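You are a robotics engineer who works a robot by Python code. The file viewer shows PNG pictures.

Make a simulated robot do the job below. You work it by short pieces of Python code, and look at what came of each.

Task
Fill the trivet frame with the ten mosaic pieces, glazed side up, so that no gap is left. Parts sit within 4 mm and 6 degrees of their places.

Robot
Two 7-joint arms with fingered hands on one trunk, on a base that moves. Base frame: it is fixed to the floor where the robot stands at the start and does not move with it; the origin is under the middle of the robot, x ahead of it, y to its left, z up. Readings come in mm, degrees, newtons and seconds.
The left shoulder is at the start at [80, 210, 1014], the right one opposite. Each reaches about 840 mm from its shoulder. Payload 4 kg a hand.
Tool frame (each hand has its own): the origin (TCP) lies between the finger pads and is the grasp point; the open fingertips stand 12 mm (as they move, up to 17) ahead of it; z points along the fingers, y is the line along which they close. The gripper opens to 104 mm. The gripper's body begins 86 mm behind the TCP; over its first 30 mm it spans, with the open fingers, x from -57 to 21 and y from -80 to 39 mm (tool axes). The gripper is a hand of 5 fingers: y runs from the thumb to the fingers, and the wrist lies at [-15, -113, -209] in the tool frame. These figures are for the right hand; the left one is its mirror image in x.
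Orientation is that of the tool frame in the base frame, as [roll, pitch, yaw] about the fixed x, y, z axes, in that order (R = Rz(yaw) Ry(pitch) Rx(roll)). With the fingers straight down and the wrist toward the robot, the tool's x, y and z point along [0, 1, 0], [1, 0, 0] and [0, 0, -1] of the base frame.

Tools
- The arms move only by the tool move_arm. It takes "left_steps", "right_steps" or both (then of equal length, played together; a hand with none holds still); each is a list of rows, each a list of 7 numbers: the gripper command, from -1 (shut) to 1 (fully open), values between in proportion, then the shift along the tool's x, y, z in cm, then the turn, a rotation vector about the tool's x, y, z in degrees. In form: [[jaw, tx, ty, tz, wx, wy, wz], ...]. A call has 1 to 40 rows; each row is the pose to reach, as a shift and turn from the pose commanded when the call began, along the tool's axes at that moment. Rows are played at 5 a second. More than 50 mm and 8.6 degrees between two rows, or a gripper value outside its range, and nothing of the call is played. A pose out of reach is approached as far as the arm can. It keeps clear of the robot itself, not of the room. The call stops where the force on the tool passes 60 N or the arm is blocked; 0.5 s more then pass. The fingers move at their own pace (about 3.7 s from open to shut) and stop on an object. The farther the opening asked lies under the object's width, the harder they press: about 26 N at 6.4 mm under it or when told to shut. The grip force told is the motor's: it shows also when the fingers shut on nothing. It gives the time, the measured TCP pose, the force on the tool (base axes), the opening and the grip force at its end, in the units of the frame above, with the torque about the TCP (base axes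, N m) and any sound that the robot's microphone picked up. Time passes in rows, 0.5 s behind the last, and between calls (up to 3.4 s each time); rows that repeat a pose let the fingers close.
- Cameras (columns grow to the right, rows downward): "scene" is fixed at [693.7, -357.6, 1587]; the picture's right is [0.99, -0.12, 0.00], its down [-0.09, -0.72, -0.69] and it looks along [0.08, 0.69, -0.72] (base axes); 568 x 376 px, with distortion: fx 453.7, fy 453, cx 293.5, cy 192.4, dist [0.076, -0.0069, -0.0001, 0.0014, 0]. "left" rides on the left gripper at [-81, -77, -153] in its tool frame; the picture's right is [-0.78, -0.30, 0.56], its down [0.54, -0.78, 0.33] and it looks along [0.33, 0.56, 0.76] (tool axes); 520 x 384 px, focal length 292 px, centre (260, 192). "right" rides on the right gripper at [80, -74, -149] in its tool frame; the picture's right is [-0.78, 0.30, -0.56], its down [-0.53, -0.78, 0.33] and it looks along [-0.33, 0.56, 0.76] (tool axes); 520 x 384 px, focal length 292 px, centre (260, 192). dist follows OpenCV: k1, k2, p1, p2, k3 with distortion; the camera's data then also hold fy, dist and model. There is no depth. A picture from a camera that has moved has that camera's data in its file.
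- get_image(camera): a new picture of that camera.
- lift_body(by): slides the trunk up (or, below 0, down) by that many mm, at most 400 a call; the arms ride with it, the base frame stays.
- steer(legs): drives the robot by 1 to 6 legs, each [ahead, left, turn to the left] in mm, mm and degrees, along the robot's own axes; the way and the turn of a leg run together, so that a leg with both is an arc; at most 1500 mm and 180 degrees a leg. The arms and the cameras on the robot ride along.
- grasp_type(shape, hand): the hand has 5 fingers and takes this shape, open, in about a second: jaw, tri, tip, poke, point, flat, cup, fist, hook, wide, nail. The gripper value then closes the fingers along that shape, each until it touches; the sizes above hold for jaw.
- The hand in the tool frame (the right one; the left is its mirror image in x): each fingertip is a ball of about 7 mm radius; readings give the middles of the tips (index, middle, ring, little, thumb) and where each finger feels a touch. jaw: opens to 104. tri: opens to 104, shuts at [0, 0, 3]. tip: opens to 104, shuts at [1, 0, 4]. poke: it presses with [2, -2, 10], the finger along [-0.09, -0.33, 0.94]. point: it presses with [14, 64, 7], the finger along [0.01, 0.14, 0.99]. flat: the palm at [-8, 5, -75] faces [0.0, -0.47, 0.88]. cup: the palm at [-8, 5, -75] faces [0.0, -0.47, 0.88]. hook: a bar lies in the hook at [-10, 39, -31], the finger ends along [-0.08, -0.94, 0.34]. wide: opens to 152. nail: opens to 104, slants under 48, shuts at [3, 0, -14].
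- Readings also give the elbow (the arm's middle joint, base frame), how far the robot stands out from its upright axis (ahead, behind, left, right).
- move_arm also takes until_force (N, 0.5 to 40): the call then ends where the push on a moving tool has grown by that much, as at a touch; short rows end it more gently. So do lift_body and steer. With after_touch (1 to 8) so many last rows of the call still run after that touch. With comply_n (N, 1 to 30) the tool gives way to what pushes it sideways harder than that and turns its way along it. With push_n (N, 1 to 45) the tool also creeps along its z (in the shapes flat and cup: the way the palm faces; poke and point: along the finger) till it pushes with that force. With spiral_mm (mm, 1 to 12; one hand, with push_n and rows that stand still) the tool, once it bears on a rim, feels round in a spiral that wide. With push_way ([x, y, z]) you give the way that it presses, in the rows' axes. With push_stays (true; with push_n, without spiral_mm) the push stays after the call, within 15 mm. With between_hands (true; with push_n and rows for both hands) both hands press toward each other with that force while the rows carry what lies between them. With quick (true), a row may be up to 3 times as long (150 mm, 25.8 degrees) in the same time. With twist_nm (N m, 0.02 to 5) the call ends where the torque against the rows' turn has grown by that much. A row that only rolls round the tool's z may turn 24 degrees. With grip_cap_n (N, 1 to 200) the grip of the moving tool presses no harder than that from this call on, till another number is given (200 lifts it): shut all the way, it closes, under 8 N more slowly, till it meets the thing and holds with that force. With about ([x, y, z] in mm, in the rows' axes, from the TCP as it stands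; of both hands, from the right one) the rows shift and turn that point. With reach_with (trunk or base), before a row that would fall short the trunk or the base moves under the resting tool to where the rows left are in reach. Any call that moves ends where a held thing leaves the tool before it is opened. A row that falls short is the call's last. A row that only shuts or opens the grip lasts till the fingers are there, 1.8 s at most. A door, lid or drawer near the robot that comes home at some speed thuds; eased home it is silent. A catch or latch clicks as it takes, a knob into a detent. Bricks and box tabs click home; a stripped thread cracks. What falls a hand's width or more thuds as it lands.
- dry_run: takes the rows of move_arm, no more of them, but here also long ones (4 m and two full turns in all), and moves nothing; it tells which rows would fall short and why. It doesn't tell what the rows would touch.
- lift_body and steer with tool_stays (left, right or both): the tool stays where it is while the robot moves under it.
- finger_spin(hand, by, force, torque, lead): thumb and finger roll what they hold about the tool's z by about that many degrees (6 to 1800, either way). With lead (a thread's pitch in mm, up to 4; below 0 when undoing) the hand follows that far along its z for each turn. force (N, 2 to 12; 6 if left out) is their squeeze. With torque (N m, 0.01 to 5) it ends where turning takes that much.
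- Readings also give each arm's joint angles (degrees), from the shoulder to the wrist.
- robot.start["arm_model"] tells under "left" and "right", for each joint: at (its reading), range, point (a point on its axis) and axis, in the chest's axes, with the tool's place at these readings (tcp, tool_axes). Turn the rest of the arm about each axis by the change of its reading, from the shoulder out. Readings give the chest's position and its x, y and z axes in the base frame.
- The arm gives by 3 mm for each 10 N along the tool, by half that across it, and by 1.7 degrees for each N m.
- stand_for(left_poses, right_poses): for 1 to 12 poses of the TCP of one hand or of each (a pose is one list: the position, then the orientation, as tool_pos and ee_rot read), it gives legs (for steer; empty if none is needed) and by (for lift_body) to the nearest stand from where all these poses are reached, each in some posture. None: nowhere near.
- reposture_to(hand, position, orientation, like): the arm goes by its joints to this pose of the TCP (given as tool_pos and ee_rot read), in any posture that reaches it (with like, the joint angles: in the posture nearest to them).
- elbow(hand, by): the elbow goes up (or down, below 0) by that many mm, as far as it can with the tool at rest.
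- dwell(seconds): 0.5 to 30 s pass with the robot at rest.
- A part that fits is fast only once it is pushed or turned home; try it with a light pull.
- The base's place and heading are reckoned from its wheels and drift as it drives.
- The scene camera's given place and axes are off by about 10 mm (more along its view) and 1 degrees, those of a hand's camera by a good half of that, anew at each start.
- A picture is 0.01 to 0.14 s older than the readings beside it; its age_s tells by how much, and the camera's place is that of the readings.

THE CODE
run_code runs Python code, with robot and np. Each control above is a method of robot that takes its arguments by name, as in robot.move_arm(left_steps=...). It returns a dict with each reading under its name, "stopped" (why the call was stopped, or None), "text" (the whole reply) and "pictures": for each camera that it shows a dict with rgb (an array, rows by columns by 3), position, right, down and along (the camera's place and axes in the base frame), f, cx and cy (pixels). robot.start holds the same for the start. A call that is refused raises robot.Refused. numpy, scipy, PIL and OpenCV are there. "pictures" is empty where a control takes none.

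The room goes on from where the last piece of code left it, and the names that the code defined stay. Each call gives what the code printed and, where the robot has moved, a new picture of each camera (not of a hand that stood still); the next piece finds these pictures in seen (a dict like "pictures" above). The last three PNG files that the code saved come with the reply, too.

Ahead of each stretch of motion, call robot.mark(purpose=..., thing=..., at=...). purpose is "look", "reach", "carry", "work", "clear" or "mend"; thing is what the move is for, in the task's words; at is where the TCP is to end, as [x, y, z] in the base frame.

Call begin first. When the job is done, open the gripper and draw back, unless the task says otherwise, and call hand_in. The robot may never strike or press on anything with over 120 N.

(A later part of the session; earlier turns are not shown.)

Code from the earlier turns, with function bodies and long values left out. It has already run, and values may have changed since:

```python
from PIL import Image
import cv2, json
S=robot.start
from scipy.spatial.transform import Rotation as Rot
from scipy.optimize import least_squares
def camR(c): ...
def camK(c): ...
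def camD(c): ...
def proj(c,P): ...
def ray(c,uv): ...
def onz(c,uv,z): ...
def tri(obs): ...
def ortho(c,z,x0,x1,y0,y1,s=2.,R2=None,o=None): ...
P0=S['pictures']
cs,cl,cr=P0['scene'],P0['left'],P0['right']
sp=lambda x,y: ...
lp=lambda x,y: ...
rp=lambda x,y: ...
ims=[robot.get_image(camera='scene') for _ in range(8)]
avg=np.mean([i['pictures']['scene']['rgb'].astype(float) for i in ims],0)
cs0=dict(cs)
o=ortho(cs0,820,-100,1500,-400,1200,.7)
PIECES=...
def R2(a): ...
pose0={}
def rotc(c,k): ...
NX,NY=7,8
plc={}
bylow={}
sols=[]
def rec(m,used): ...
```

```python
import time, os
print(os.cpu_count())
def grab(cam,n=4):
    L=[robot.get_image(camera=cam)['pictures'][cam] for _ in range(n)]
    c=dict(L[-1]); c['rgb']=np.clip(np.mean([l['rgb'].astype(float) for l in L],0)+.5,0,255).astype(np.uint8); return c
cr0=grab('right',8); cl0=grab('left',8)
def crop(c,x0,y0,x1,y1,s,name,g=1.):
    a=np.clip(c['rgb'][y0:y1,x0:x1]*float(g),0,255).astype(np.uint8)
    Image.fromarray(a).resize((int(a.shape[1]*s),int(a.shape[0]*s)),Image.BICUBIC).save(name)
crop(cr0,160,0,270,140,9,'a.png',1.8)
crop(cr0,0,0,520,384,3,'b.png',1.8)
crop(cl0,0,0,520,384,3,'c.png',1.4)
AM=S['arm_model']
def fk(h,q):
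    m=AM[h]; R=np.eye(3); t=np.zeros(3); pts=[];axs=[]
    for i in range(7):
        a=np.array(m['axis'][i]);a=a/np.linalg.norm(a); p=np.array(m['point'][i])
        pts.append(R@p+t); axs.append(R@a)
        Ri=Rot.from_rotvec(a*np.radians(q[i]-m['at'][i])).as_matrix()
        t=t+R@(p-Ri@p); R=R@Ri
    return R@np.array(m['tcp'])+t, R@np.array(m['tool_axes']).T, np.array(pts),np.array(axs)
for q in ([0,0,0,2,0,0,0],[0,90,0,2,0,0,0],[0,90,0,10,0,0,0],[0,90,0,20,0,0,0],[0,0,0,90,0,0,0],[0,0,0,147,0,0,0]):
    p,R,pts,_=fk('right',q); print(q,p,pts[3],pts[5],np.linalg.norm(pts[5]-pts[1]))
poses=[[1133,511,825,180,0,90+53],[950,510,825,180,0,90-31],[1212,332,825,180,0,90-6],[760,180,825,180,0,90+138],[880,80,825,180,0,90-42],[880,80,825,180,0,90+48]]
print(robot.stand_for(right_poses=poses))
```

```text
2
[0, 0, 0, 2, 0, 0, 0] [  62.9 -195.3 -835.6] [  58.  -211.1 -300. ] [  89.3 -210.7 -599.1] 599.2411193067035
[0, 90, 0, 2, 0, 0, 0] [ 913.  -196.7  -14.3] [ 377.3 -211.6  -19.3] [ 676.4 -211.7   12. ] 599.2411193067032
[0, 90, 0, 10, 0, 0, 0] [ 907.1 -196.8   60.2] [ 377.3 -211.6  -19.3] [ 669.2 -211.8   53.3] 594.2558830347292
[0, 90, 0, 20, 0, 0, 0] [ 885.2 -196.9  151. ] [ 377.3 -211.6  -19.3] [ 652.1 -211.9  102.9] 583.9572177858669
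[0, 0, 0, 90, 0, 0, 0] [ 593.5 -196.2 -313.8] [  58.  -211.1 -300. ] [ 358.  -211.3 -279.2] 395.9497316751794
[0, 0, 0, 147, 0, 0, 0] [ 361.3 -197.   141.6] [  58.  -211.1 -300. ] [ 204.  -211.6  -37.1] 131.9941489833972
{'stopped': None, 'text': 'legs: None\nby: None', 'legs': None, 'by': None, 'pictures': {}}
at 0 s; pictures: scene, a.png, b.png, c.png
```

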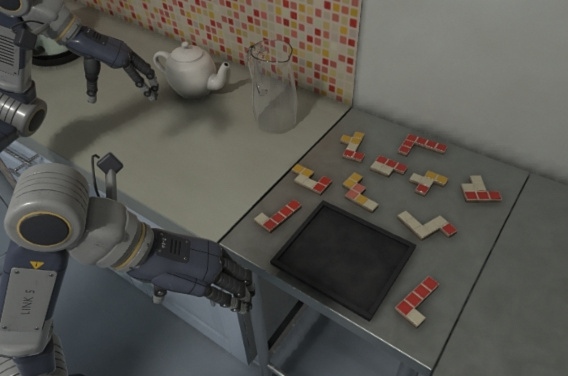

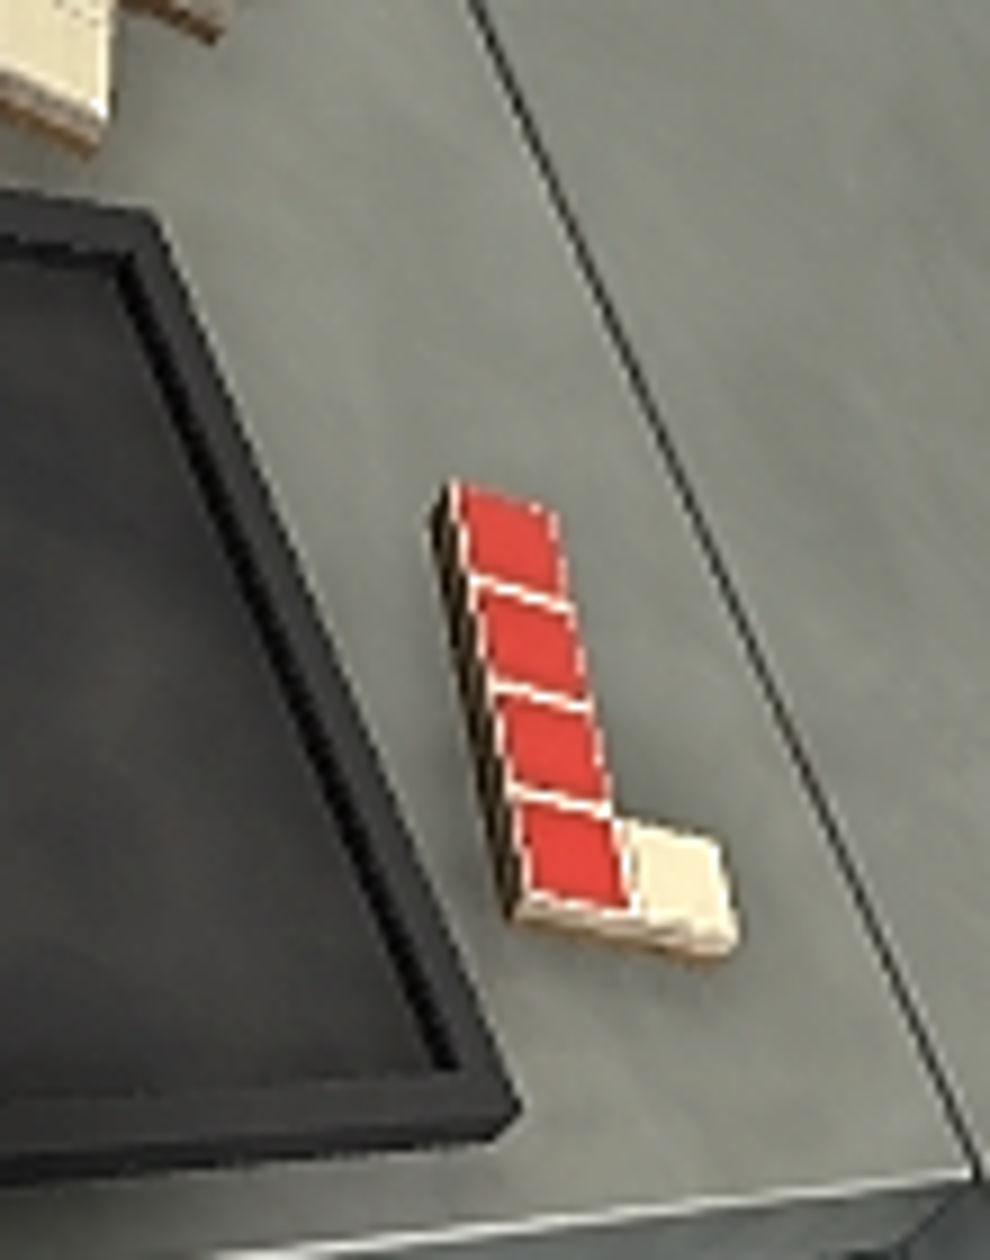

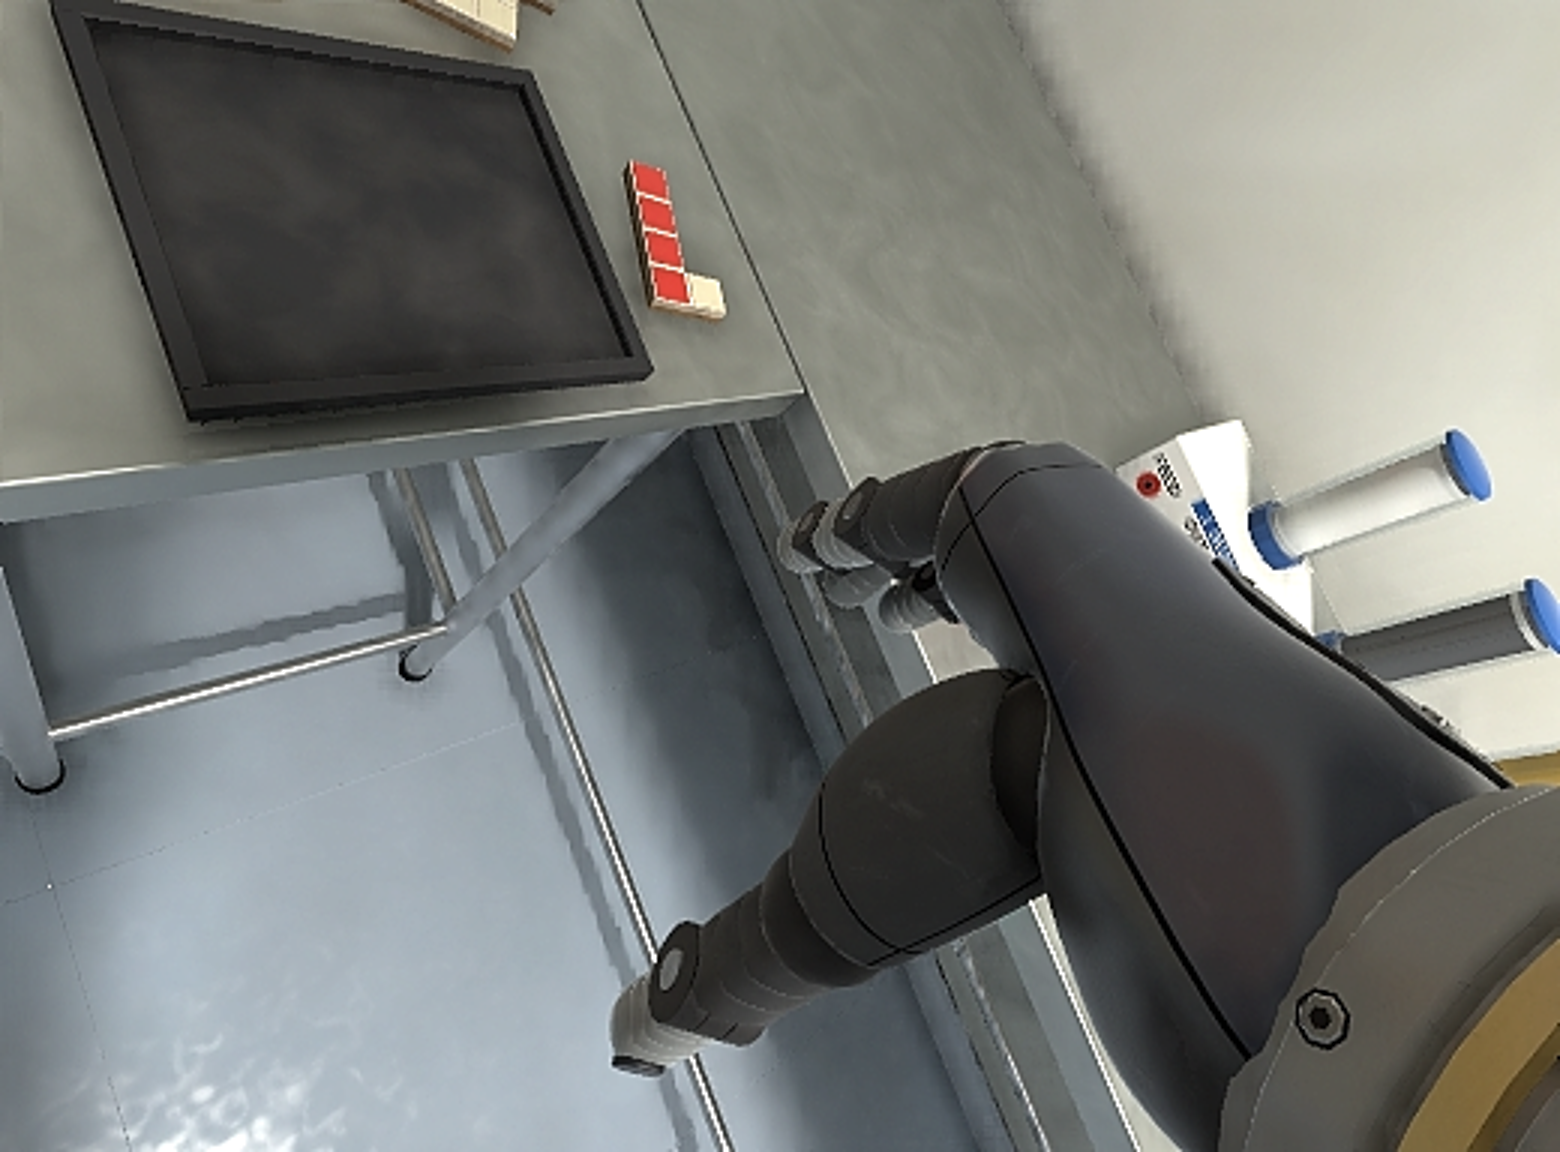

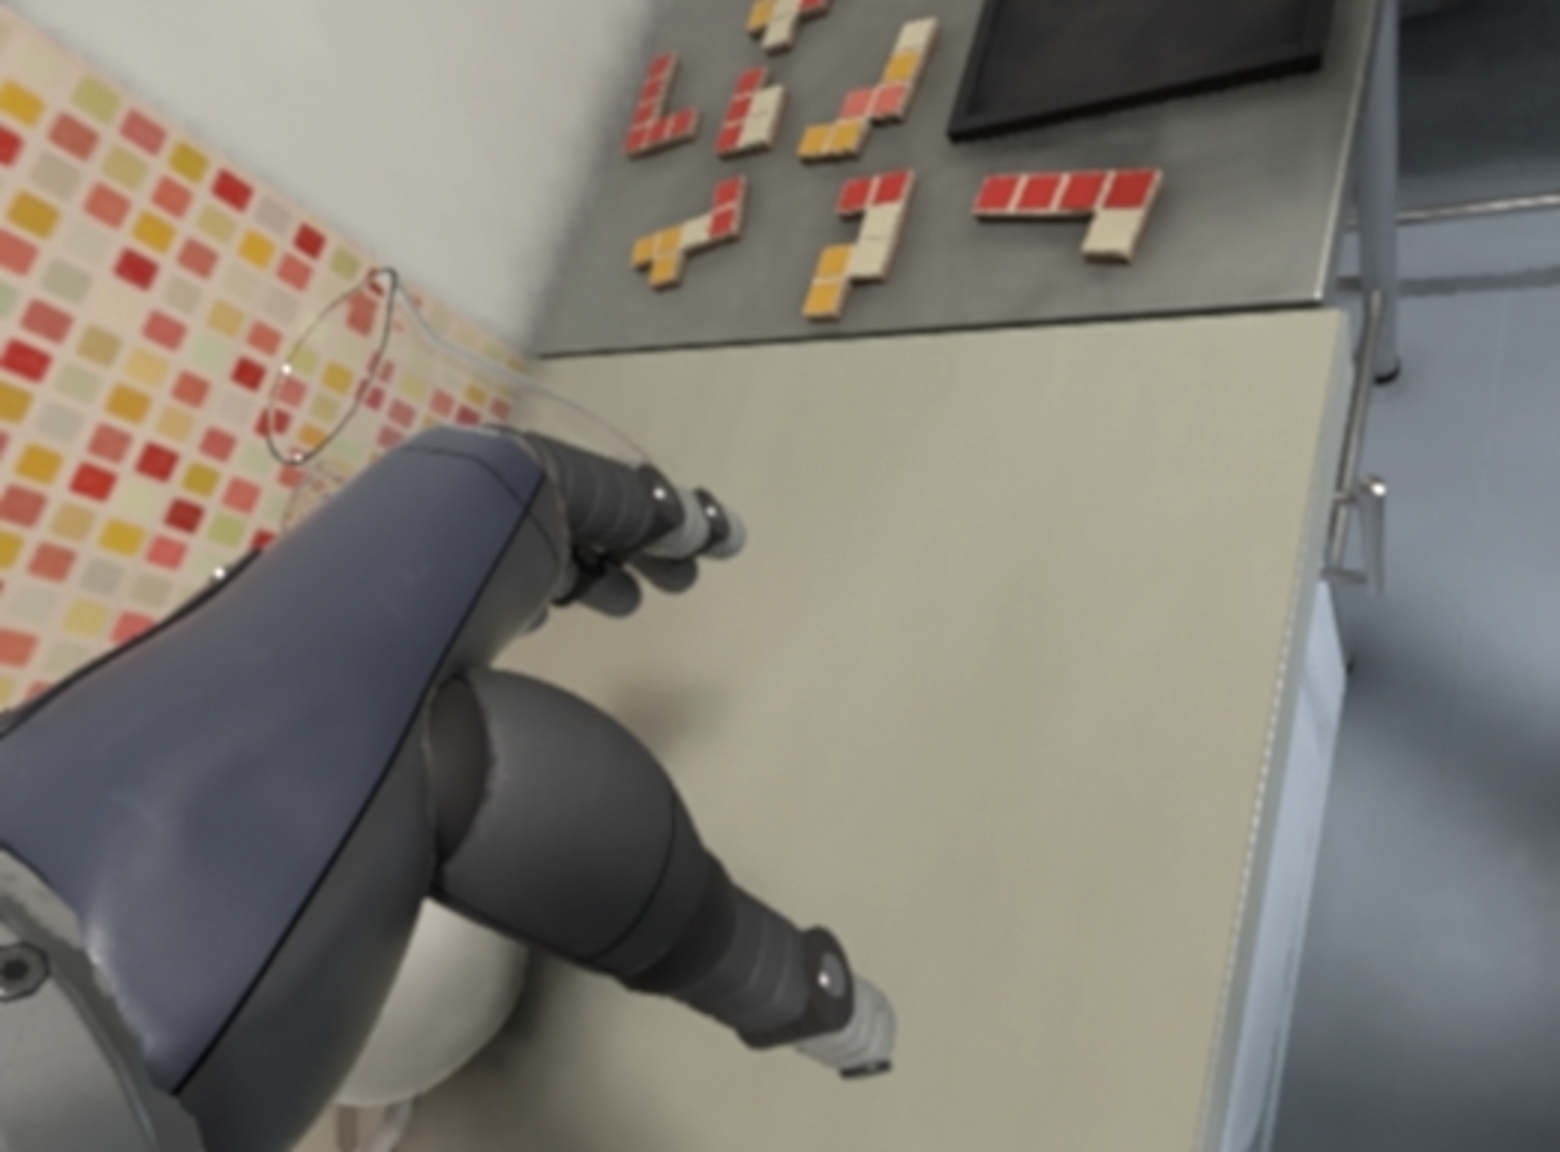

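```python
NRM=np.array([np.cos(np.radians(48.5)),np.sin(np.radians(48.5))]); LAT=np.array([-NRM[1],NRM[0]])
def endof(legs,x=2.,y=-1.7,h=.3):
    p=np.array([x,y])
    for a,l,t in legs:
        p=p+R2(h)@np.array([a,l]); h+=t
    return p,h
for hand in ('right','left'):
  for ps in [[p] for p in poses]+[poses[1:],poses[3:]]:
    r=robot.stand_for(**{hand+'_poses':ps})
    if r['legs'] is not None:
        p,h=endof(r['legs']); print(hand,len(ps),ps[0],r['legs'],r['by'],'d',round(p@NRM-584),'l',round(p@LAT+525),h)
    else: print(hand,len(ps),ps[0],None)
```

```text
right 1 [1133, 511, 825, 180, 0, 143] [[525.0, -75.0, 0.0], [0.0, 0.0, 90.0]] 0.0 d -290 l 81 90.3
right 1 [950, 510, 825, 180, 0, 59] [[225.0, 150.0, 0.0], [0.0, 0.0, 90.0]] 0.0 d -322 l 455 90.3
right 1 [1212, 332, 825, 180, 0, 84] [[525.0, -75.0, 0.0], [0.0, 0.0, 90.0]] 0.0 d -290 l 81 90.3
right 1 [760, 180, 825, 180, 0, 228] [[300.0, 75.0, 0.0], [0.0, 0.0, 15.0]] 0.0 d -328 l 349 15.3
right 1 [880, 80, 825, 180, 0, 48] [[225.0, 150.0, 0.0], [0.0, 0.0, 15.0]] 0.0 d -322 l 455 15.3
right 1 [880, 80, 825, 180, 0, 138] [[300.0, 0.0, 0.0]] 0.0 d -384 l 299 0.3
right 5 [950, 510, 825, 180, 0, 59] None
right 3 [760, 180, 825, 180, 0, 228] [[300.0, 75.0, 0.0], [0.0, 0.0, 15.0]] 0.0 d -328 l 349 15.3
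left 1 [1133, 511, 825, 180, 0, 143] [[525.0, -75.0, 0.0], [0.0, 0.0, -15.0]] 0.0 d -290 l 81 -14.7
left 1 [950, 510, 825, 180, 0, 59] [[525.0, -75.0, 0.0]] 0.0 d -290 l 81 0.3
left 1 [1212, 332, 825, 180, 0, 84] [[525.0, -75.0, 0.0], [0.0, 0.0, -30.0]] 0.0 d -290 l 81 -29.7
left 1 [760, 180, 825, 180, 0, 228] [[300.0, -75.0, 0.0]] 0.0 d -440 l 249 0.3
left 1 [880, 80, 825, 180, 0, 48] [[300.0, 0.0, 0.0]] 0.0 d -384 l 299 0.3
left 1 [880, 80, 825, 180, 0, 138] [[300.0, 0.0, 0.0]] 0.0 d -384 l 299 0.3
left 5 [950, 510, 825, 180, 0, 59] [[525.0, -75.0, 0.0]] 0.0 d -290 l 81 0.3
left 3 [760, 180, 825, 180, 0, 228] [[300.0, -75.0, 0.0]] 0.0 d -440 l 249 0.3
at 0 s; pictures: scene
```

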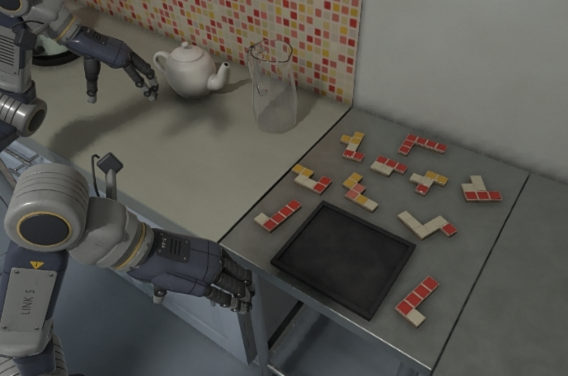

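```python
src=r'''
GEO=dict(p=26.,g=0.5,ti=1.6,t=9.,tl=4.5, W=184.,L=210.,w=10.,dep=8.,H=12.)
def outline(cells):
    cs_=set(cells); E={}
    for x,y in cs_:
        if (x,y-1) not in cs_: E[(x,y)]=(x+1,y)
        if (x+1,y) not in cs_: E[(x+1,y)]=(x+1,y+1)
        if (x,y+1) not in cs_: E[(x+1,y+1)]=(x,y+1)
        if (x-1,y) not in cs_: E[(x,y+1)]=(x,y)
    v=next(iter(E)); L=[v]
    while E[L[-1]]!=v: L.append(E[L[-1]])
    L=np.array(L,float); d1=L-np.roll(L,1,0); d2=np.roll(L,-1,0)-L
    k=np.abs(d1-d2).sum(1)>0
    n=lambda d:np.c_[-d[:,1],d[:,0]]
    return L[k]-.5,(n(d1)+n(d2))[k]
OUT={n:outline(p) for n,p in PIECES.items()}
def T4(R,t):
    T=np.eye(4);T[:3,:3]=R;T[:3,3]=t;return T
def Tz(x,y,z,a): return T4(Rot.from_euler('z',a,degrees=True).as_matrix(),[x,y,z])
def Tv(v): return T4(Rot.from_rotvec(np.array(v[3:6],float),degrees=True).as_matrix(),v[:3])
def vT(T): return np.r_[T[:3,3],Rot.from_matrix(T[:3,:3]).as_rotvec(degrees=True)]
def ap(T,P): return np.asarray(P,float)@T[:3,:3].T+T[:3,3]
inv=np.linalg.inv
def yawof(T): return np.degrees(np.arctan2(T[1,0],T[0,0]))
def camT(c):
    U,_,V=np.linalg.svd(camR(c)); return T4(U@V,c['position'])
def withT(c,T):
    d=dict(c); d['position']=T[:3,3].copy(); d['right'],d['down'],d['along']=T[:3,0].copy(),T[:3,1].copy(),T[:3,2].copy(); return d
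z3=lambda P,z:np.c_[P,np.full(len(P),z)]
SQ=np.array([[-1,-1],[1,-1],[1,1],[-1,1.]])
def walls(P,z0,z1,eye,name,sgn=1):
    F=[]
    for a,b in zip(P,np.roll(P,-1,0)):
        d=b-a; n=sgn*np.array([d[1],-d[0]])/np.linalg.norm(d)
        if (eye[:2]-a)@n>0: F.append((np.array([[*a,z0],[*b,z0],[*b,z1],[*a,z1]]),name+str(int(round(np.arctan2(n[1],n[0])/np.pi*2))%4)))
    return F
def faces(n,T,c,G):
    eye=ap(inv(T),c['position'])
    if n=='frame':
        I=SQ*[G['W']/2,G['L']/2]; O=SQ*[G['W']/2+G['w'],G['L']/2+G['w']]
        f0=[(z3(I,0),'floor')]+walls(I,0,-G['dep'],eye,'fi',-1)+walls(O,0,-G['H'],eye,'fo')
        f2=[(z3(np.array([O[i],O[(i+1)%4],I[(i+1)%4],I[i]]),0),'rim') for i in range(4)]
        Ls=[f0,[],f2]
    else:
        P=OUT[n][0]*G['p']+OUT[n][1]*G['g']
        f1=walls(P,-G['tl'],-G['t'],eye,n+'lo')+walls(P,0,-G['tl'],eye,n+'up')
        f2=[(z3(P,0),n+'grout')]+[(z3(np.array(k)*G['p']+SQ*(G['p']/2-G['ti']),0),n+v[0]) for k,v in PIECES[n].items()]
        Ls=[[],f1,f2]
    return [[(ap(T,P),k) for P,k in L] for L in Ls]
def keypts(n,G=None):
    G=G or GEO
    if n=='frame': return z3(SQ*[G['W']/2+G['w']/2,G['L']/2+G['w']/2],0)
    return z3(np.array(list(PIECES[n]),float)*G['p'],0)
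def render(c,groups,G,roi,names,ss=5,sig=.6):
    x0,y0,x1,y1=roi; lab=np.zeros(((y1-y0)*ss,(x1-x0)*ss),np.uint8)
    for objs in groups:
        FF=[faces(n,T,c,G) for n,T in objs.items()]
        for lay in range(3):
            for F in FF:
                for P,k in F[lay]:
                    if ((P-c['position'])@c['along']).min()<8: continue
                    uv=(proj(c,P)+PXO-[x0,y0]+.5)*ss-.5
                    if uv[:,0].max()<0 or uv[:,1].max()<0 or uv[:,0].min()>lab.shape[1] or uv[:,1].min()>lab.shape[0]: continue
                    if k not in names: names[k]=len(names)+1
                    cv2.fillPoly(lab,[np.round(uv*16).astype(np.int32)],names[k],cv2.LINE_8,4)
    return lab
PXO=0.
def shade(lab,col,ss,sig):
    lut=np.zeros((256,3),np.float32); lut[:len(col)]=col
    im=cv2.resize(lut[lab],(lab.shape[1]//ss,lab.shape[0]//ss),interpolation=cv2.INTER_AREA)
    return cv2.GaussianBlur(im,(0,0),sig)
def objmask(c,n,T,G,dil=3):
    m=np.zeros(c['rgb'].shape[:2],np.uint8)
    for L in faces(n,T,c,G):
        for P,k in L:
            if k=='floor' or ((P-c['position'])@c['along']).min()<8: continue
            cv2.fillPoly(m,[np.round(proj(c,P)*16).astype(np.int32)],1,cv2.LINE_8,4)
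    return cv2.dilate(m,cv2.getStructuringElement(cv2.MORPH_ELLIPSE,(2*dil+1,2*dil+1)))>0
def gfit(c,build,x0,steps,prior,maskf,sig=.6,extra=(2.,1.,0,0),ss=4,its=2):
    # build(x)->(cam,groups,G)
    x=np.array(x0,float); steps=np.array(steps,float); prior=np.array(prior,float)
    for ex in extra:
        cam,groups,G=build(x)
        m=maskf(x,int(3+2*ex))
        if 'hand' in c: m&=~(cv2.dilate(c['hand'].astype(np.uint8),np.ones((1+2*int(ex),)*2,np.uint8))>0)
        m[:2]=m[-2:]=False; m[:,:2]=m[:,-2:]=False
        ys,xs=np.nonzero(m)
        if len(ys)<60: return None
        Hh,Ww=m.shape; roi=(max(xs.min()-4,0),max(ys.min()-4,0),min(xs.max()+5,Ww),min(ys.max()+5,Hh))
        mm=m[roi[1]:roi[3],roi[0]:roi[2]]
        im=c['rgb'].astype(np.float32); e2=np.hypot(ex,.5); im=cv2.GaussianBlur(im,(0,0),e2)[roi[1]:roi[3],roi[0]:roi[2]]; sg=np.hypot(sig,e2)
        Y=im[mm]; w=np.ones(len(Y))
        for it in range(its):
            names={}; cam,groups,G=build(x); lab=render(cam,groups,G,roi,names,ss)
            B=np.stack([cv2.GaussianBlur(cv2.resize((lab==k).astype(np.float32),mm.shape[::-1],interpolation=cv2.INTER_AREA),(0,0),sg)[mm] for k in range(len(names)+1)],1).astype(float)
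            for _ in range(2):
                mean=((B**3*w[:,None]).T@Y+1e-6*Y.mean(0))/((B**3*w[:,None]).sum(0)[:,None]+1e-6)
                lam=.02*(B**2).sum(0)+.3
                col=np.linalg.solve((B*w[:,None]).T@B+np.diag(lam),(B*w[:,None]).T@Y+lam[:,None]*mean)
                r=Y-B@col; rn=np.linalg.norm(r,axis=1); s=max(np.median(rn)*2.5,4.); w=1/(1+(rn/s)**2)
            J=[]
            for i in range(len(x)):
                d=np.zeros(len(x)); d[i]=steps[i]*(1+ex)
                o=[]
                for sgn in (1,-1):
                    cam,groups,G=build(x+sgn*d); o.append(shade(render(cam,groups,G,roi,dict(names),ss),col,ss,sg)[mm])
                j=(o[0]-o[1])/(2*d[i])
                j=j-B@np.linalg.solve((B*w[:,None]).T@B+np.diag(lam),(B*w[:,None]).T@j)
                J.append(j.ravel())
            J=np.array(J).T; W=np.repeat(w,3)/(s*1.5)**2
            Hs=(J*W[:,None]).T@J+np.diag(1/prior**2)
            x=x+np.linalg.solve(Hs,(J*W[:,None]).T@r.ravel()-(x-x0)/prior**2)
    return dict(x=x,sd=np.sqrt(np.diag(inv(Hs))),H=Hs-np.diag(1/prior**2),rms=float(np.sqrt((r**2).mean())),roi=roi,syn=shade(lab,col,ss,sg),im=im,m=mm,n=len(Y))
def fitobj(c,n,T,others=None,below=None,prior=(15,15,15,5,5,10),sig=None,extra=(2.,1.,0,0),free=None):
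    C=T4(np.eye(3),keypts(n).mean(0)); idx=list(range(6)) if free is None else free
    def Tx(x):
        v=np.zeros(6); v[idx]=x; return T@C@Tv(v)@inv(C)
    dist=np.linalg.norm((T@C)[:3,3]-c['position']); s=.35*dist/c['f']; a=s*(1.5 if n!='frame' else .5)
    def build(x):
        g=dict(others or {}); g[n]=Tx(x); return c,([below] if below else [])+[g],GEO
    r=gfit(c,build,np.zeros(len(idx)),np.array([s,s,s,a,a,a])[idx],np.array(prior,float)[idx],lambda x,d:objmask(c,n,Tx(x),GEO,d),sig or c.get('sig',.6),extra)
    if r is None: return None
    r['T']=Tx(r['x']); r['uv']=proj(c,ap(r['T'],keypts(n))); r['Tc']=inv(camT(c))@r['T']; return r
def overlay(c,objs,name,box=None,s=3,g=1.5):
    x0,y0,x1,y1=box or (0,0,c['rgb'].shape[1],c['rgb'].shape[0])
    im=cv2.resize(np.clip(c['rgb'][y0:y1,x0:x1]*float(g),0,255).astype(np.uint8),None,fx=s,fy=s,interpolation=cv2.INTER_CUBIC)
    for n,T in objs.items():
        F=faces(n,T,c,GEO)
        for P,k in F[2]:
            if ((P-c['position'])@c['along']).min()<8: continue
            cv2.polylines(im,[np.round(((proj(c,P)+PXO-[x0,y0]+.5)*s-.5)*16).astype(np.int32)],True,(0,255,255) if k in('rim',) or 'grout' in k else (0,90,255),1,cv2.LINE_AA,4)
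    Image.fromarray(im).save(name)
'''
exec(src)
cs0['sig']=.75; cl0['sig']=.9; cr0['sig']=.35
OBJ={n:Tz(p[0],p[1],825,p[2]) for n,p in pose0.items()}
OBJ['frame']=Tz(863.5,183,826,48.5)
t0=time.time()
FS={n:fitobj(cs0,n,T) for n,T in OBJ.items()}
print(time.time()-t0)
for n,r in FS.items(): print(n,r['x'],r['sd'],r['rms'])
overlay(cs0,{n:r['T'] for n,r in FS.items()},'a.png',(230,110,530,350),5)
```

```text
3.8586230278015137
A [ 0.3  0.7  0.5 -1.5  0.2 -0.5] [0.3 0.4 0.6 0.6 0.5 0.3] 5.576551562550746
B [ 7.2  3.3 -9.1 -0.2 -0.7 -0.4] [0.5 0.3 0.5 0.5 0.5 0.3] 8.34969386650373
C [ 6.1  1.9 -5.6  0.  -0.4 -0.8] [0.5 0.3 0.5 0.7 0.5 0.4] 5.30385722267858
D [ 1.2 -0.2 -0.1 -0.9 -0.4 -1.1] [0.4 0.2 0.3 0.5 0.5 0.6] 5.276007404828214
E [ 2.9 -0.2 -2.8 -0.1 -1.8  0. ] [0.4 0.3 0.4 0.6 0.6 0.6] 4.852370452370343
F [ 6.1  3.2 -6.5 -0.9 -1.3  0.2] [0.3 0.2 0.3 0.3 0.5 0.2] 4.322615662480529
G [ 1.  -1.1  0.8 -1.2 -0.3 -1.1] [0.4 0.3 0.4 0.7 0.5 0.5] 6.085061679003927
H [ 4.1  6.6 -7.1  0.9 -1.6 -1.5] [0.4 0.6 0.6 0.4 0.4 0.3] 4.946534195004229
I [ 6.5  4.4 -7.9  0.5 -1.1 -1. ] [0.5 0.3 0.5 0.4 0.5 0.4] 4.563419331380199
J [ 6.1  1.8 -8.7 -1.  -1.6  0.2] [0.2 0.1 0.3 0.5 0.3 0.2] 5.775850052973674
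frame [-5.3 -0.8  4.4 -2.  -0.8 -0.2] [0.4 0.4 0.6 0.2 0.2 0.1] 8.669416466923012
at 0 s; pictures: a.png
```

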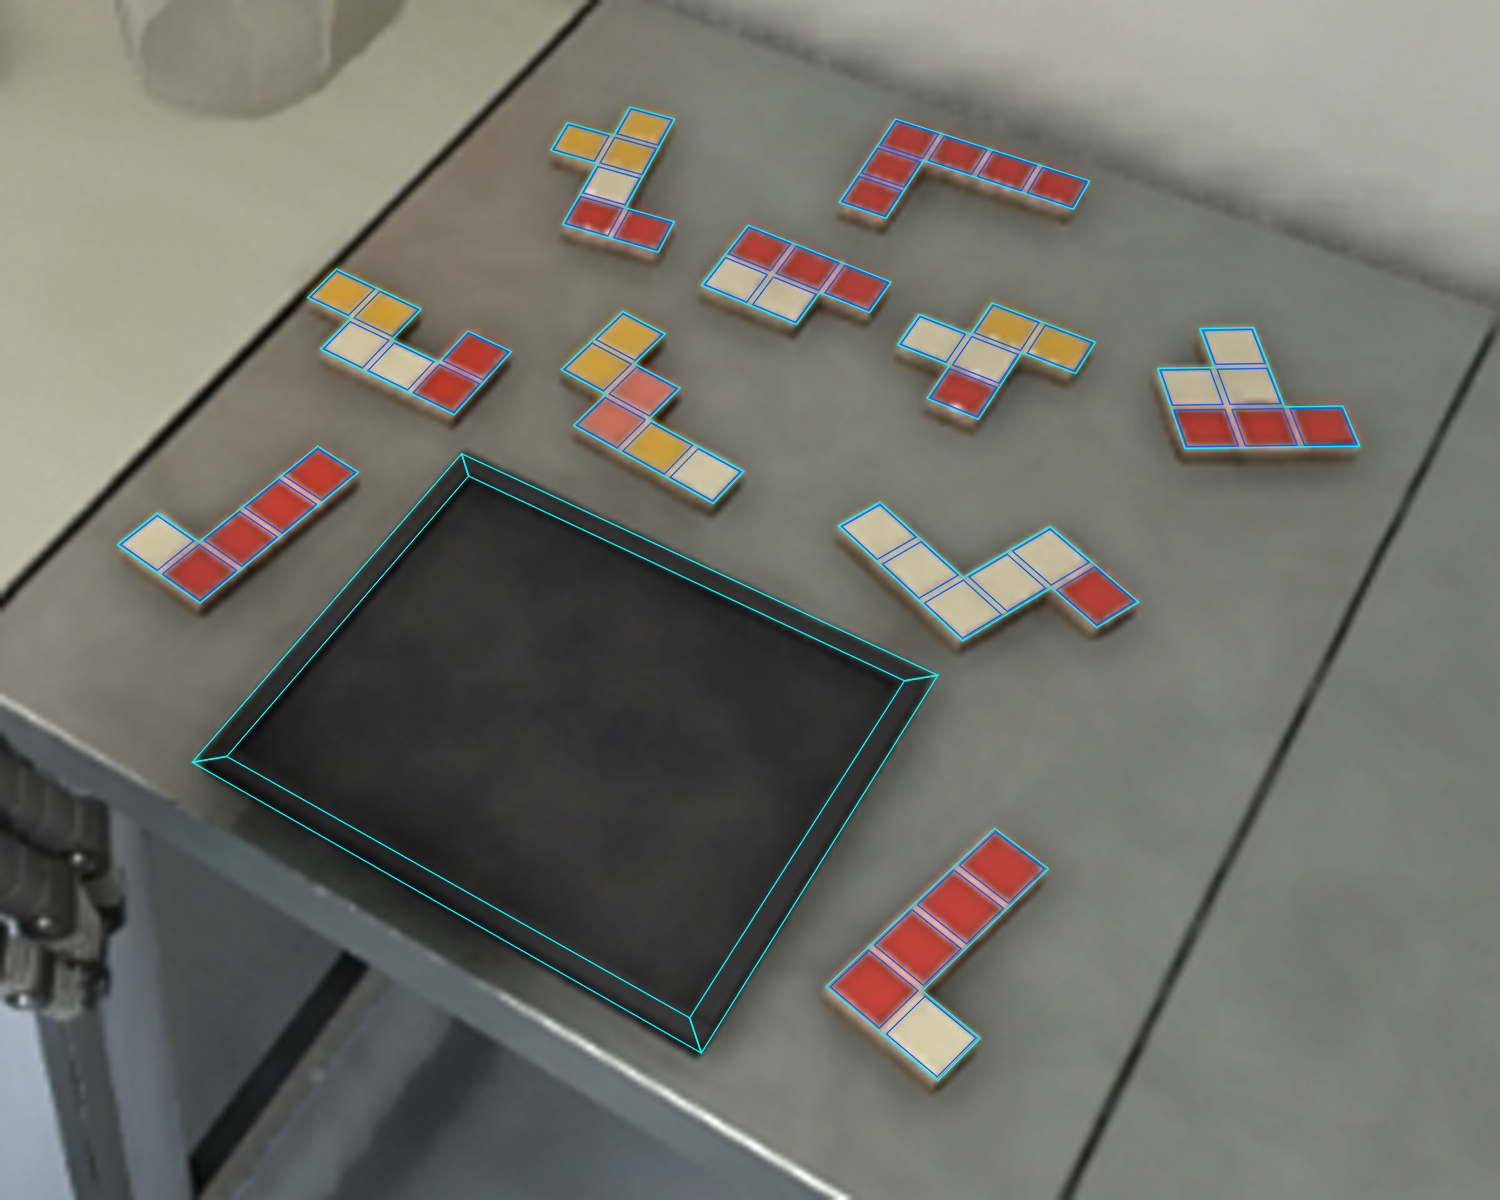

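```python
# manual correspondences for first calibration
man_l=[('A',(3,0),lp(766,320)),('A',(0,0),lp(984,315)),('B',(1,3),lp(474,497)),('B',(0,0),lp(586,313)),('D',(2,-3),lp(203,108)),('D',(0,0),lp(235,202)),('C',(2,1),lp(209,449)),('C',(0,-1),lp(312,319)),('F',(0,-1),lp(603,110)),('F',(2,1),lp(459,232))]
man_r=[('J',(3,0),rp(866,240)),('J',(0,0),rp(895,381))]
free=[[(cs0,sp(202,760)),(cl0,lp(1303,90)),(cr0,rp(244,517))],[(cs0,sp(931,677)),(cr0,rp(709,94))],[(cs0,sp(465,453)),(cl0,lp(679,217))],[(cs0,sp(699,1050)),(cr0,rp(871,492))],[(cs0,sp(895,683)),(cr0,rp(697,113))],[(cs0,sp(470,477)),(cr0,rp(110,23))]]
names=list(PIECES)
def unpack0(x):
    cams={id(c):withT(c,camT(c)@Tv(x[6*i:6*i+6])) for i,c in enumerate((cs0,cl0,cr0))}
    z,p=x[18:20]; O={n:Tz(x[20+3*i],x[21+3*i],z,x[22+3*i]) for i,n in enumerate(names)}
    return cams,z,p,O,x[50:-1].reshape(-1,2),x[-1]
def res0(x):
    cams,z,p,O,FP,zf=unpack0(x); G=dict(GEO,p=p); r=[]
    for n in names: r.append((proj(cams[id(cs0)],ap(O[n],keypts(n,G)))-FS[n]['uv']).ravel()/.2)
    for c,M in ((cl0,man_l),(cr0,man_r)):
        for n,k,uv in M: r.append((proj(cams[id(c)],ap(O[n],[k[0]*p,k[1]*p,0]))-uv)/.4)
    for P,ob in zip(FP,free):
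        for c,uv in ob: r.append((proj(cams[id(c)],[*P,zf])-uv)/.6)
    r+= [x[:6]/[7,7,12,.7,.7,.7],x[6:12]/[4,4,6,.5,.5,.5],x[12:18]/[4,4,6,.5,.5,.5]]
    return np.concatenate(r)
x0=np.r_[np.zeros(18),825,26,np.concatenate([pose0[n] for n in names]),np.concatenate([onz(cs0,o[0][1],826)[0,:2] for o in free]),826]
r=least_squares(res0,x0); cams,z,p,O,FP,zf=unpack0(r.x)
np.set_printoptions(precision=2)
print(r.cost,r.x[:18].reshape(3,6),z,p,zf,FP,np.sqrt(np.diag(inv(r.jac.T@r.jac)))[18:23])
csc,clc,crc=[cams[id(c)] for c in (cs0,cl0,cr0)]
OBJ.update(O)
s3=lambda x,y:((x+.5)/3-.5,(y+.5)/3-.5)
zt=z-9
E=onz(csc,[s3(660,730),s3(1291,1111),s3(1057,322),s3(1588,524),s3(1140,0)][:4],zt);print(E)
print('edge dir',np.degrees(np.arctan2(*(E[0]-E[1])[1::-1]))-90,np.degrees(np.arctan2(*(E[2]-E[0])[1::-1])),np.degrees(np.arctan2(*(E[3]-E[1])[1::-1])))
print(E[:,:2]@NRM,E[:,:2]@LAT)
E2=onz(crc,[s3(0,487),s3(803,391),s3(930,680),s3(1140,1150)],zt);print(E2[:,:2]@NRM,E2[:,:2]@LAT)
E2=onz(clc,[s3(1320,300),s3(1341,311),s3(1197,1150),s3(540,356)],zt);print(E2[:,:2]@NRM,E2[:,:2]@LAT)
E2=onz(crc,[s3(40,775),s3(415,665)],0);print('feet',E2[:,:2]@NRM,E2[:,:2]@LAT)
E2=onz(csc,[s3(830,365),s3(580,265),s3(160,170)],zt);print('jug,pot,kettle',E2,E2[:,:2]@NRM,E2[:,:2]@LAT)
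print('outer',np.linalg.norm(FP[0]-FP[2]),np.linalg.norm(FP[1]-FP[3]),np.linalg.norm(FP[0]-FP[3]),np.linalg.norm(FP[1]-FP[2]),'inner',np.linalg.norm(FP[4]-FP[5]))
for n in names: print(n,vT(O[n]))
```

```text
36.53716210660059 [[-2.94 10.84 -3.34 -0.42 -0.62  0.63]
 [-3.46 -2.66  9.11 -0.27  0.37  0.31]
 [ 0.12  2.3  -9.3   1.47  0.22 -0.42]] 817.7623551308873 25.62532661796004 820.8057301605664 [[696.59 165.76]
 [996.63 165.56]
 [828.28 312.76]
 [863.07  14.1 ]
 [981.08 163.61]
 [824.64 298.54]] [6.33 0.34 4.73 3.78 0.48]
[[ 593.13  232.51  808.76]
 [ 943.45  -80.96  808.76]
 [ 970.33  665.1   808.76]
 [1323.    340.7   808.76]]
edge dir 48.17661745076447 48.91266670162849 48.008146463002156
[ 567.16  564.51 1141.09 1131.82] [-290.16 -760.25 -286.03 -765.12]
[558.64 566.69 360.67  61.99] [-350.15 -757.01 -759.47 -765.75]
[ 567.92  559.07  555.38 1132.97] [-283.39 -277.09   66.69 -281.23]
feet [608.14 617.76] [-326.18 -718.6 ]
jug,pot,kettle [[ 752.2   630.93  808.76]
 [ 521.04  824.33  808.76]
 [  74.06 1059.16  808.76]] [970.96 962.64 842.33] [-145.3   155.98  646.35]
outer 197.36316820865983 201.93562077909732 225.2013618003821 223.6302172642955 inner 206.59300563213517
A [701.96 262.78 817.76   0.     0.    40.09]
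B [826.03 358.2  817.76   0.     0.    47.89]
C [918.5  466.57 817.76   0.     0.    58.63]
D [1059.04  461.63  817.76    0.      0.     52.28]
E [977.13 411.77 817.76   0.     0.    49.58]
F [897.44 326.56 817.76   0.     0.    42.97]
G [1061.08  322.74  817.76    0.      0.     49.37]
H [1160.5   287.09  817.76    0.      0.     -7.27]
I [1021.16  200.24  817.76    0.      0.     26.23]
J [932.64  31.93 817.76   0.     0.    35.12]
at 0 s; pictures: none, as the robot has not moved
```

```python
GEO.update(p=25.6,g=.8,W=181,L=206.5,w=9.5)
OBJ['frame']=Tz(846,164.5,820.8,48.3)
def incell(n,P,g=0.):
    # signed distance of points to piece outline (+ outside)
    poly=(OUT[n][0]*GEO['p']+OUT[n][1]*GEO['g']).astype(np.float32)
    return np.array([-cv2.pointPolygonTest(poly,(float(x),float(y)),True) for x,y in np.atleast_2d(P)])
def grasps(n,xi=6,xm=-11):
    p=GEO['p'];g=GEO['g'];out=[]
    com=np.array(list(PIECES[n]),float).mean(0)*p
    for k in range(4):
        y=np.array(rotc((1,0),k),float); x=np.array(rotc((0,1),k),float)
        for c in PIECES[n]:
            c=np.array(c)
            if tuple((c-y).astype(int)) in PIECES[n]: continue
            m=1
            while tuple((c+m*y).astype(int)) in PIECES[n]: m+=1
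            if m>3: continue
            wd=m*p-2*g; best=None
            for s in np.arange(-9,9.1,1):
                ctr=(c+(m-1)/2*y)*p+s*x
                ok=True
                for xo,sg in ((0,-1),(xi,1),(xm,1)):
                    q=ctr+xo*x+sg*y*wd/2
                    if incell(n,[q-sg*y*.2+2.5*x,q-sg*y*.2-2.5*x]).max()>0 or incell(n,[q+sg*y*9,q+sg*y*13]).min()<8.9: ok=False
                if ok:
                    off=(com-ctr)@x
                    if best is None or abs(off)<abs(best[3]): best=(k,ctr,m,off,(com-ctr)@y)
            if best: out.append(best)
    return out
GR={n:grasps(n) for n in names}
wrap=lambda a:(a+180)%360-180
for n in names:
    print(n,'rot',[round(wrap(48.3+90*s[n][1]-yawof(OBJ[n]))) for s in sols])
    for k,ctr,m,ox,oy in GR[n]:
        if abs(ox)<30: print('    k',k,'ctr',ctr/GEO['p'],'w',m,'com off',round(ox),round(oy),'phi',round(wrap(yawof(OBJ[n])+90*k-48.3)))
```

```text
A rot [-82, 98]
    k 1 ctr [1.2 0. ] w 1 com off 0 5 phi 82
    k 1 ctr [1.65 0.  ] w 1 com off 11 5 phi 82
    k 2 ctr [0.   0.84] w 1 com off 16 -31 phi 172
    k 3 ctr [1.2 0. ] w 1 com off 0 -5 phi -98
    k 3 ctr [1.65 0.  ] w 1 com off -11 -5 phi -98
    k 3 ctr [0.35 0.5 ] w 2 com off 22 8 phi -98
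B rot [0, -180]
    k 0 ctr [0.5  2.08] w 2 com off -19 0 phi 0
    k 1 ctr [0.88 2.5 ] w 2 com off 10 -30 phi 90
    k 2 ctr [0.5  0.35] w 2 com off -25 0 phi 180
    k 2 ctr [0.   1.16] w 1 com off -5 -13 phi 180
    k 2 ctr [0.5  1.65] w 2 com off 8 0 phi 180
    k 3 ctr [0.84 0.  ] w 1 com off -9 -34 phi -90
    k 3 ctr [0.16 1.  ] w 3 com off 9 -9 phi -90
C rot [170, -10]
    k 1 ctr [ 0.35 -0.5 ] w 2 com off -25 13 phi 100
    k 1 ctr [1.88 0.5 ] w 2 com off 14 -13 phi 100
    k 2 ctr [ 0.   -0.84] w 1 com off -22 -34 phi -170
    k 3 ctr [1.65 0.5 ] w 2 com off -8 13 phi -80
D rot [86, -94]
    k 0 ctr [ 1.   -0.35] w 3 com off -17 13 phi 4
    k 0 ctr [ 2. -1.] w 1 com off 0 -13 phi 4
    k 0 ctr [ 2.   -1.65] w 1 com off 17 -13 phi 4
    k 1 ctr [0.35 0.  ] w 1 com off -29 -26 phi 94
    k 1 ctr [1.16 0.  ] w 1 com off -9 -26 phi 94
    k 2 ctr [ 1.   -0.12] w 3 com off 23 -13 phi -176
    k 2 ctr [ 2.   -1.27] w 1 com off -7 13 phi -176
    k 2 ctr [ 2.   -1.65] w 1 com off -17 13 phi -176
    k 3 ctr [0.35 0.  ] w 1 com off 29 26 phi -86
    k 3 ctr [0.92 0.  ] w 1 com off 15 26 phi -86
E rot [89, -91]
    k 0 ctr [ 0.5  -0.35] w 2 com off -11 3 phi 1
    k 0 ctr [ 0.5 -0.8] w 2 com off 0 3 phi 1
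    k 0 ctr [ 1.   -1.84] w 1 com off 27 -10 phi 1
    k 1 ctr [ 0.16 -0.5 ] w 2 com off -11 -8 phi 91
    k 1 ctr [ 0.65 -1.  ] w 3 com off 1 5 phi 91
    k 2 ctr [ 0.5  -0.35] w 2 com off 11 -3 phi -179
    k 2 ctr [ 0.5 -0.8] w 2 com off 0 -3 phi -179
    k 3 ctr [ 1.08 -1.  ] w 3 com off -12 -5 phi -89
F rot [95, -85]
    k 0 ctr [ 0.   -1.08] w 1 com off 23 17 phi -5
    k 1 ctr [0.88 0.5 ] w 2 com off 6 -17 phi 85
    k 2 ctr [ 0.5  -0.16] w 2 com off 0 -4 phi 175
    k 2 ctr [ 0.   -0.84] w 1 com off -17 -17 phi 175
    k 3 ctr [ 0.12 -1.  ] w 3 com off 14 -21 phi -95
G rot [89, -91]
    k 0 ctr [1. 0.] w 3 com off 0 5 phi 1
    k 0 ctr [ 2.   -0.84] w 1 com off 22 -20 phi 1
    k 1 ctr [0.92 0.5 ] w 2 com off -7 -13 phi 91
    k 2 ctr [ 1.   -0.08] w 3 com off -2 -5 phi -179
    k 3 ctr [0.16 0.  ] w 1 com off 27 0 phi -89
    k 3 ctr [0.92 0.5 ] w 2 com off 7 13 phi -89
    k 3 ctr [ 2.08 -0.5 ] w 2 com off -22 -13 phi -89
H rot [56, -124]
    k 0 ctr [1.   0.12] w 3 com off 14 -4 phi -56
    k 0 ctr [0.5  1.27] w 2 com off -16 9 phi -56
    k 1 ctr [0.88 1.  ] w 3 com off 1 -9 phi 34
    k 2 ctr [1.   0.35] w 3 com off -8 4 phi 124
    k 2 ctr [0.5  0.84] w 2 com off 5 -9 phi 124
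    k 3 ctr [1.84 0.  ] w 1 com off -26 -17 phi -146
    k 3 ctr [0.16 0.5 ] w 2 com off 17 -4 phi -146
    k 3 ctr [0.84 1.  ] w 3 com off 0 9 phi -146
I rot [-68, 112]
    k 0 ctr [1.   0.12] w 3 com off 6 -4 phi -22
    k 0 ctr [0.   1.27] w 1 com off -24 21 phi -22
    k 1 ctr [-0.08  1.  ] w 3 com off -23 -17 phi 68
    k 1 ctr [1.08 0.  ] w 1 com off 6 9 phi 68
    k 1 ctr [ 1.65 -0.5 ] w 2 com off 21 21 phi 68
    k 2 ctr [0.   0.84] w 1 com off 13 -21 phi 158
    k 2 ctr [1.   0.35] w 3 com off 0 4 phi 158
    k 3 ctr [0.35 1.  ] w 3 com off 12 17 phi -112
    k 3 ctr [0.84 0.  ] w 1 com off 0 -9 phi -112
J rot [-77, 103]
    k 1 ctr [1.2 0. ] w 1 com off 0 -5 phi 77
    k 1 ctr [1.65 0.  ] w 1 com off 11 -5 phi 77
    k 1 ctr [ 0.35 -0.5 ] w 2 com off -22 8 phi 77
    k 2 ctr [ 0.   -0.84] w 1 com off -16 -31 phi 167
    k 3 ctr [ 0.12 -0.5 ] w 2 com off 28 -8 phi -103
    k 3 ctr [1.27 0.  ] w 1 com off -2 5 phi -103
    k 3 ctr [1.65 0.  ] w 1 com off -11 5 phi -103
at 0 s; pictures: none, as the robot has not moved
```

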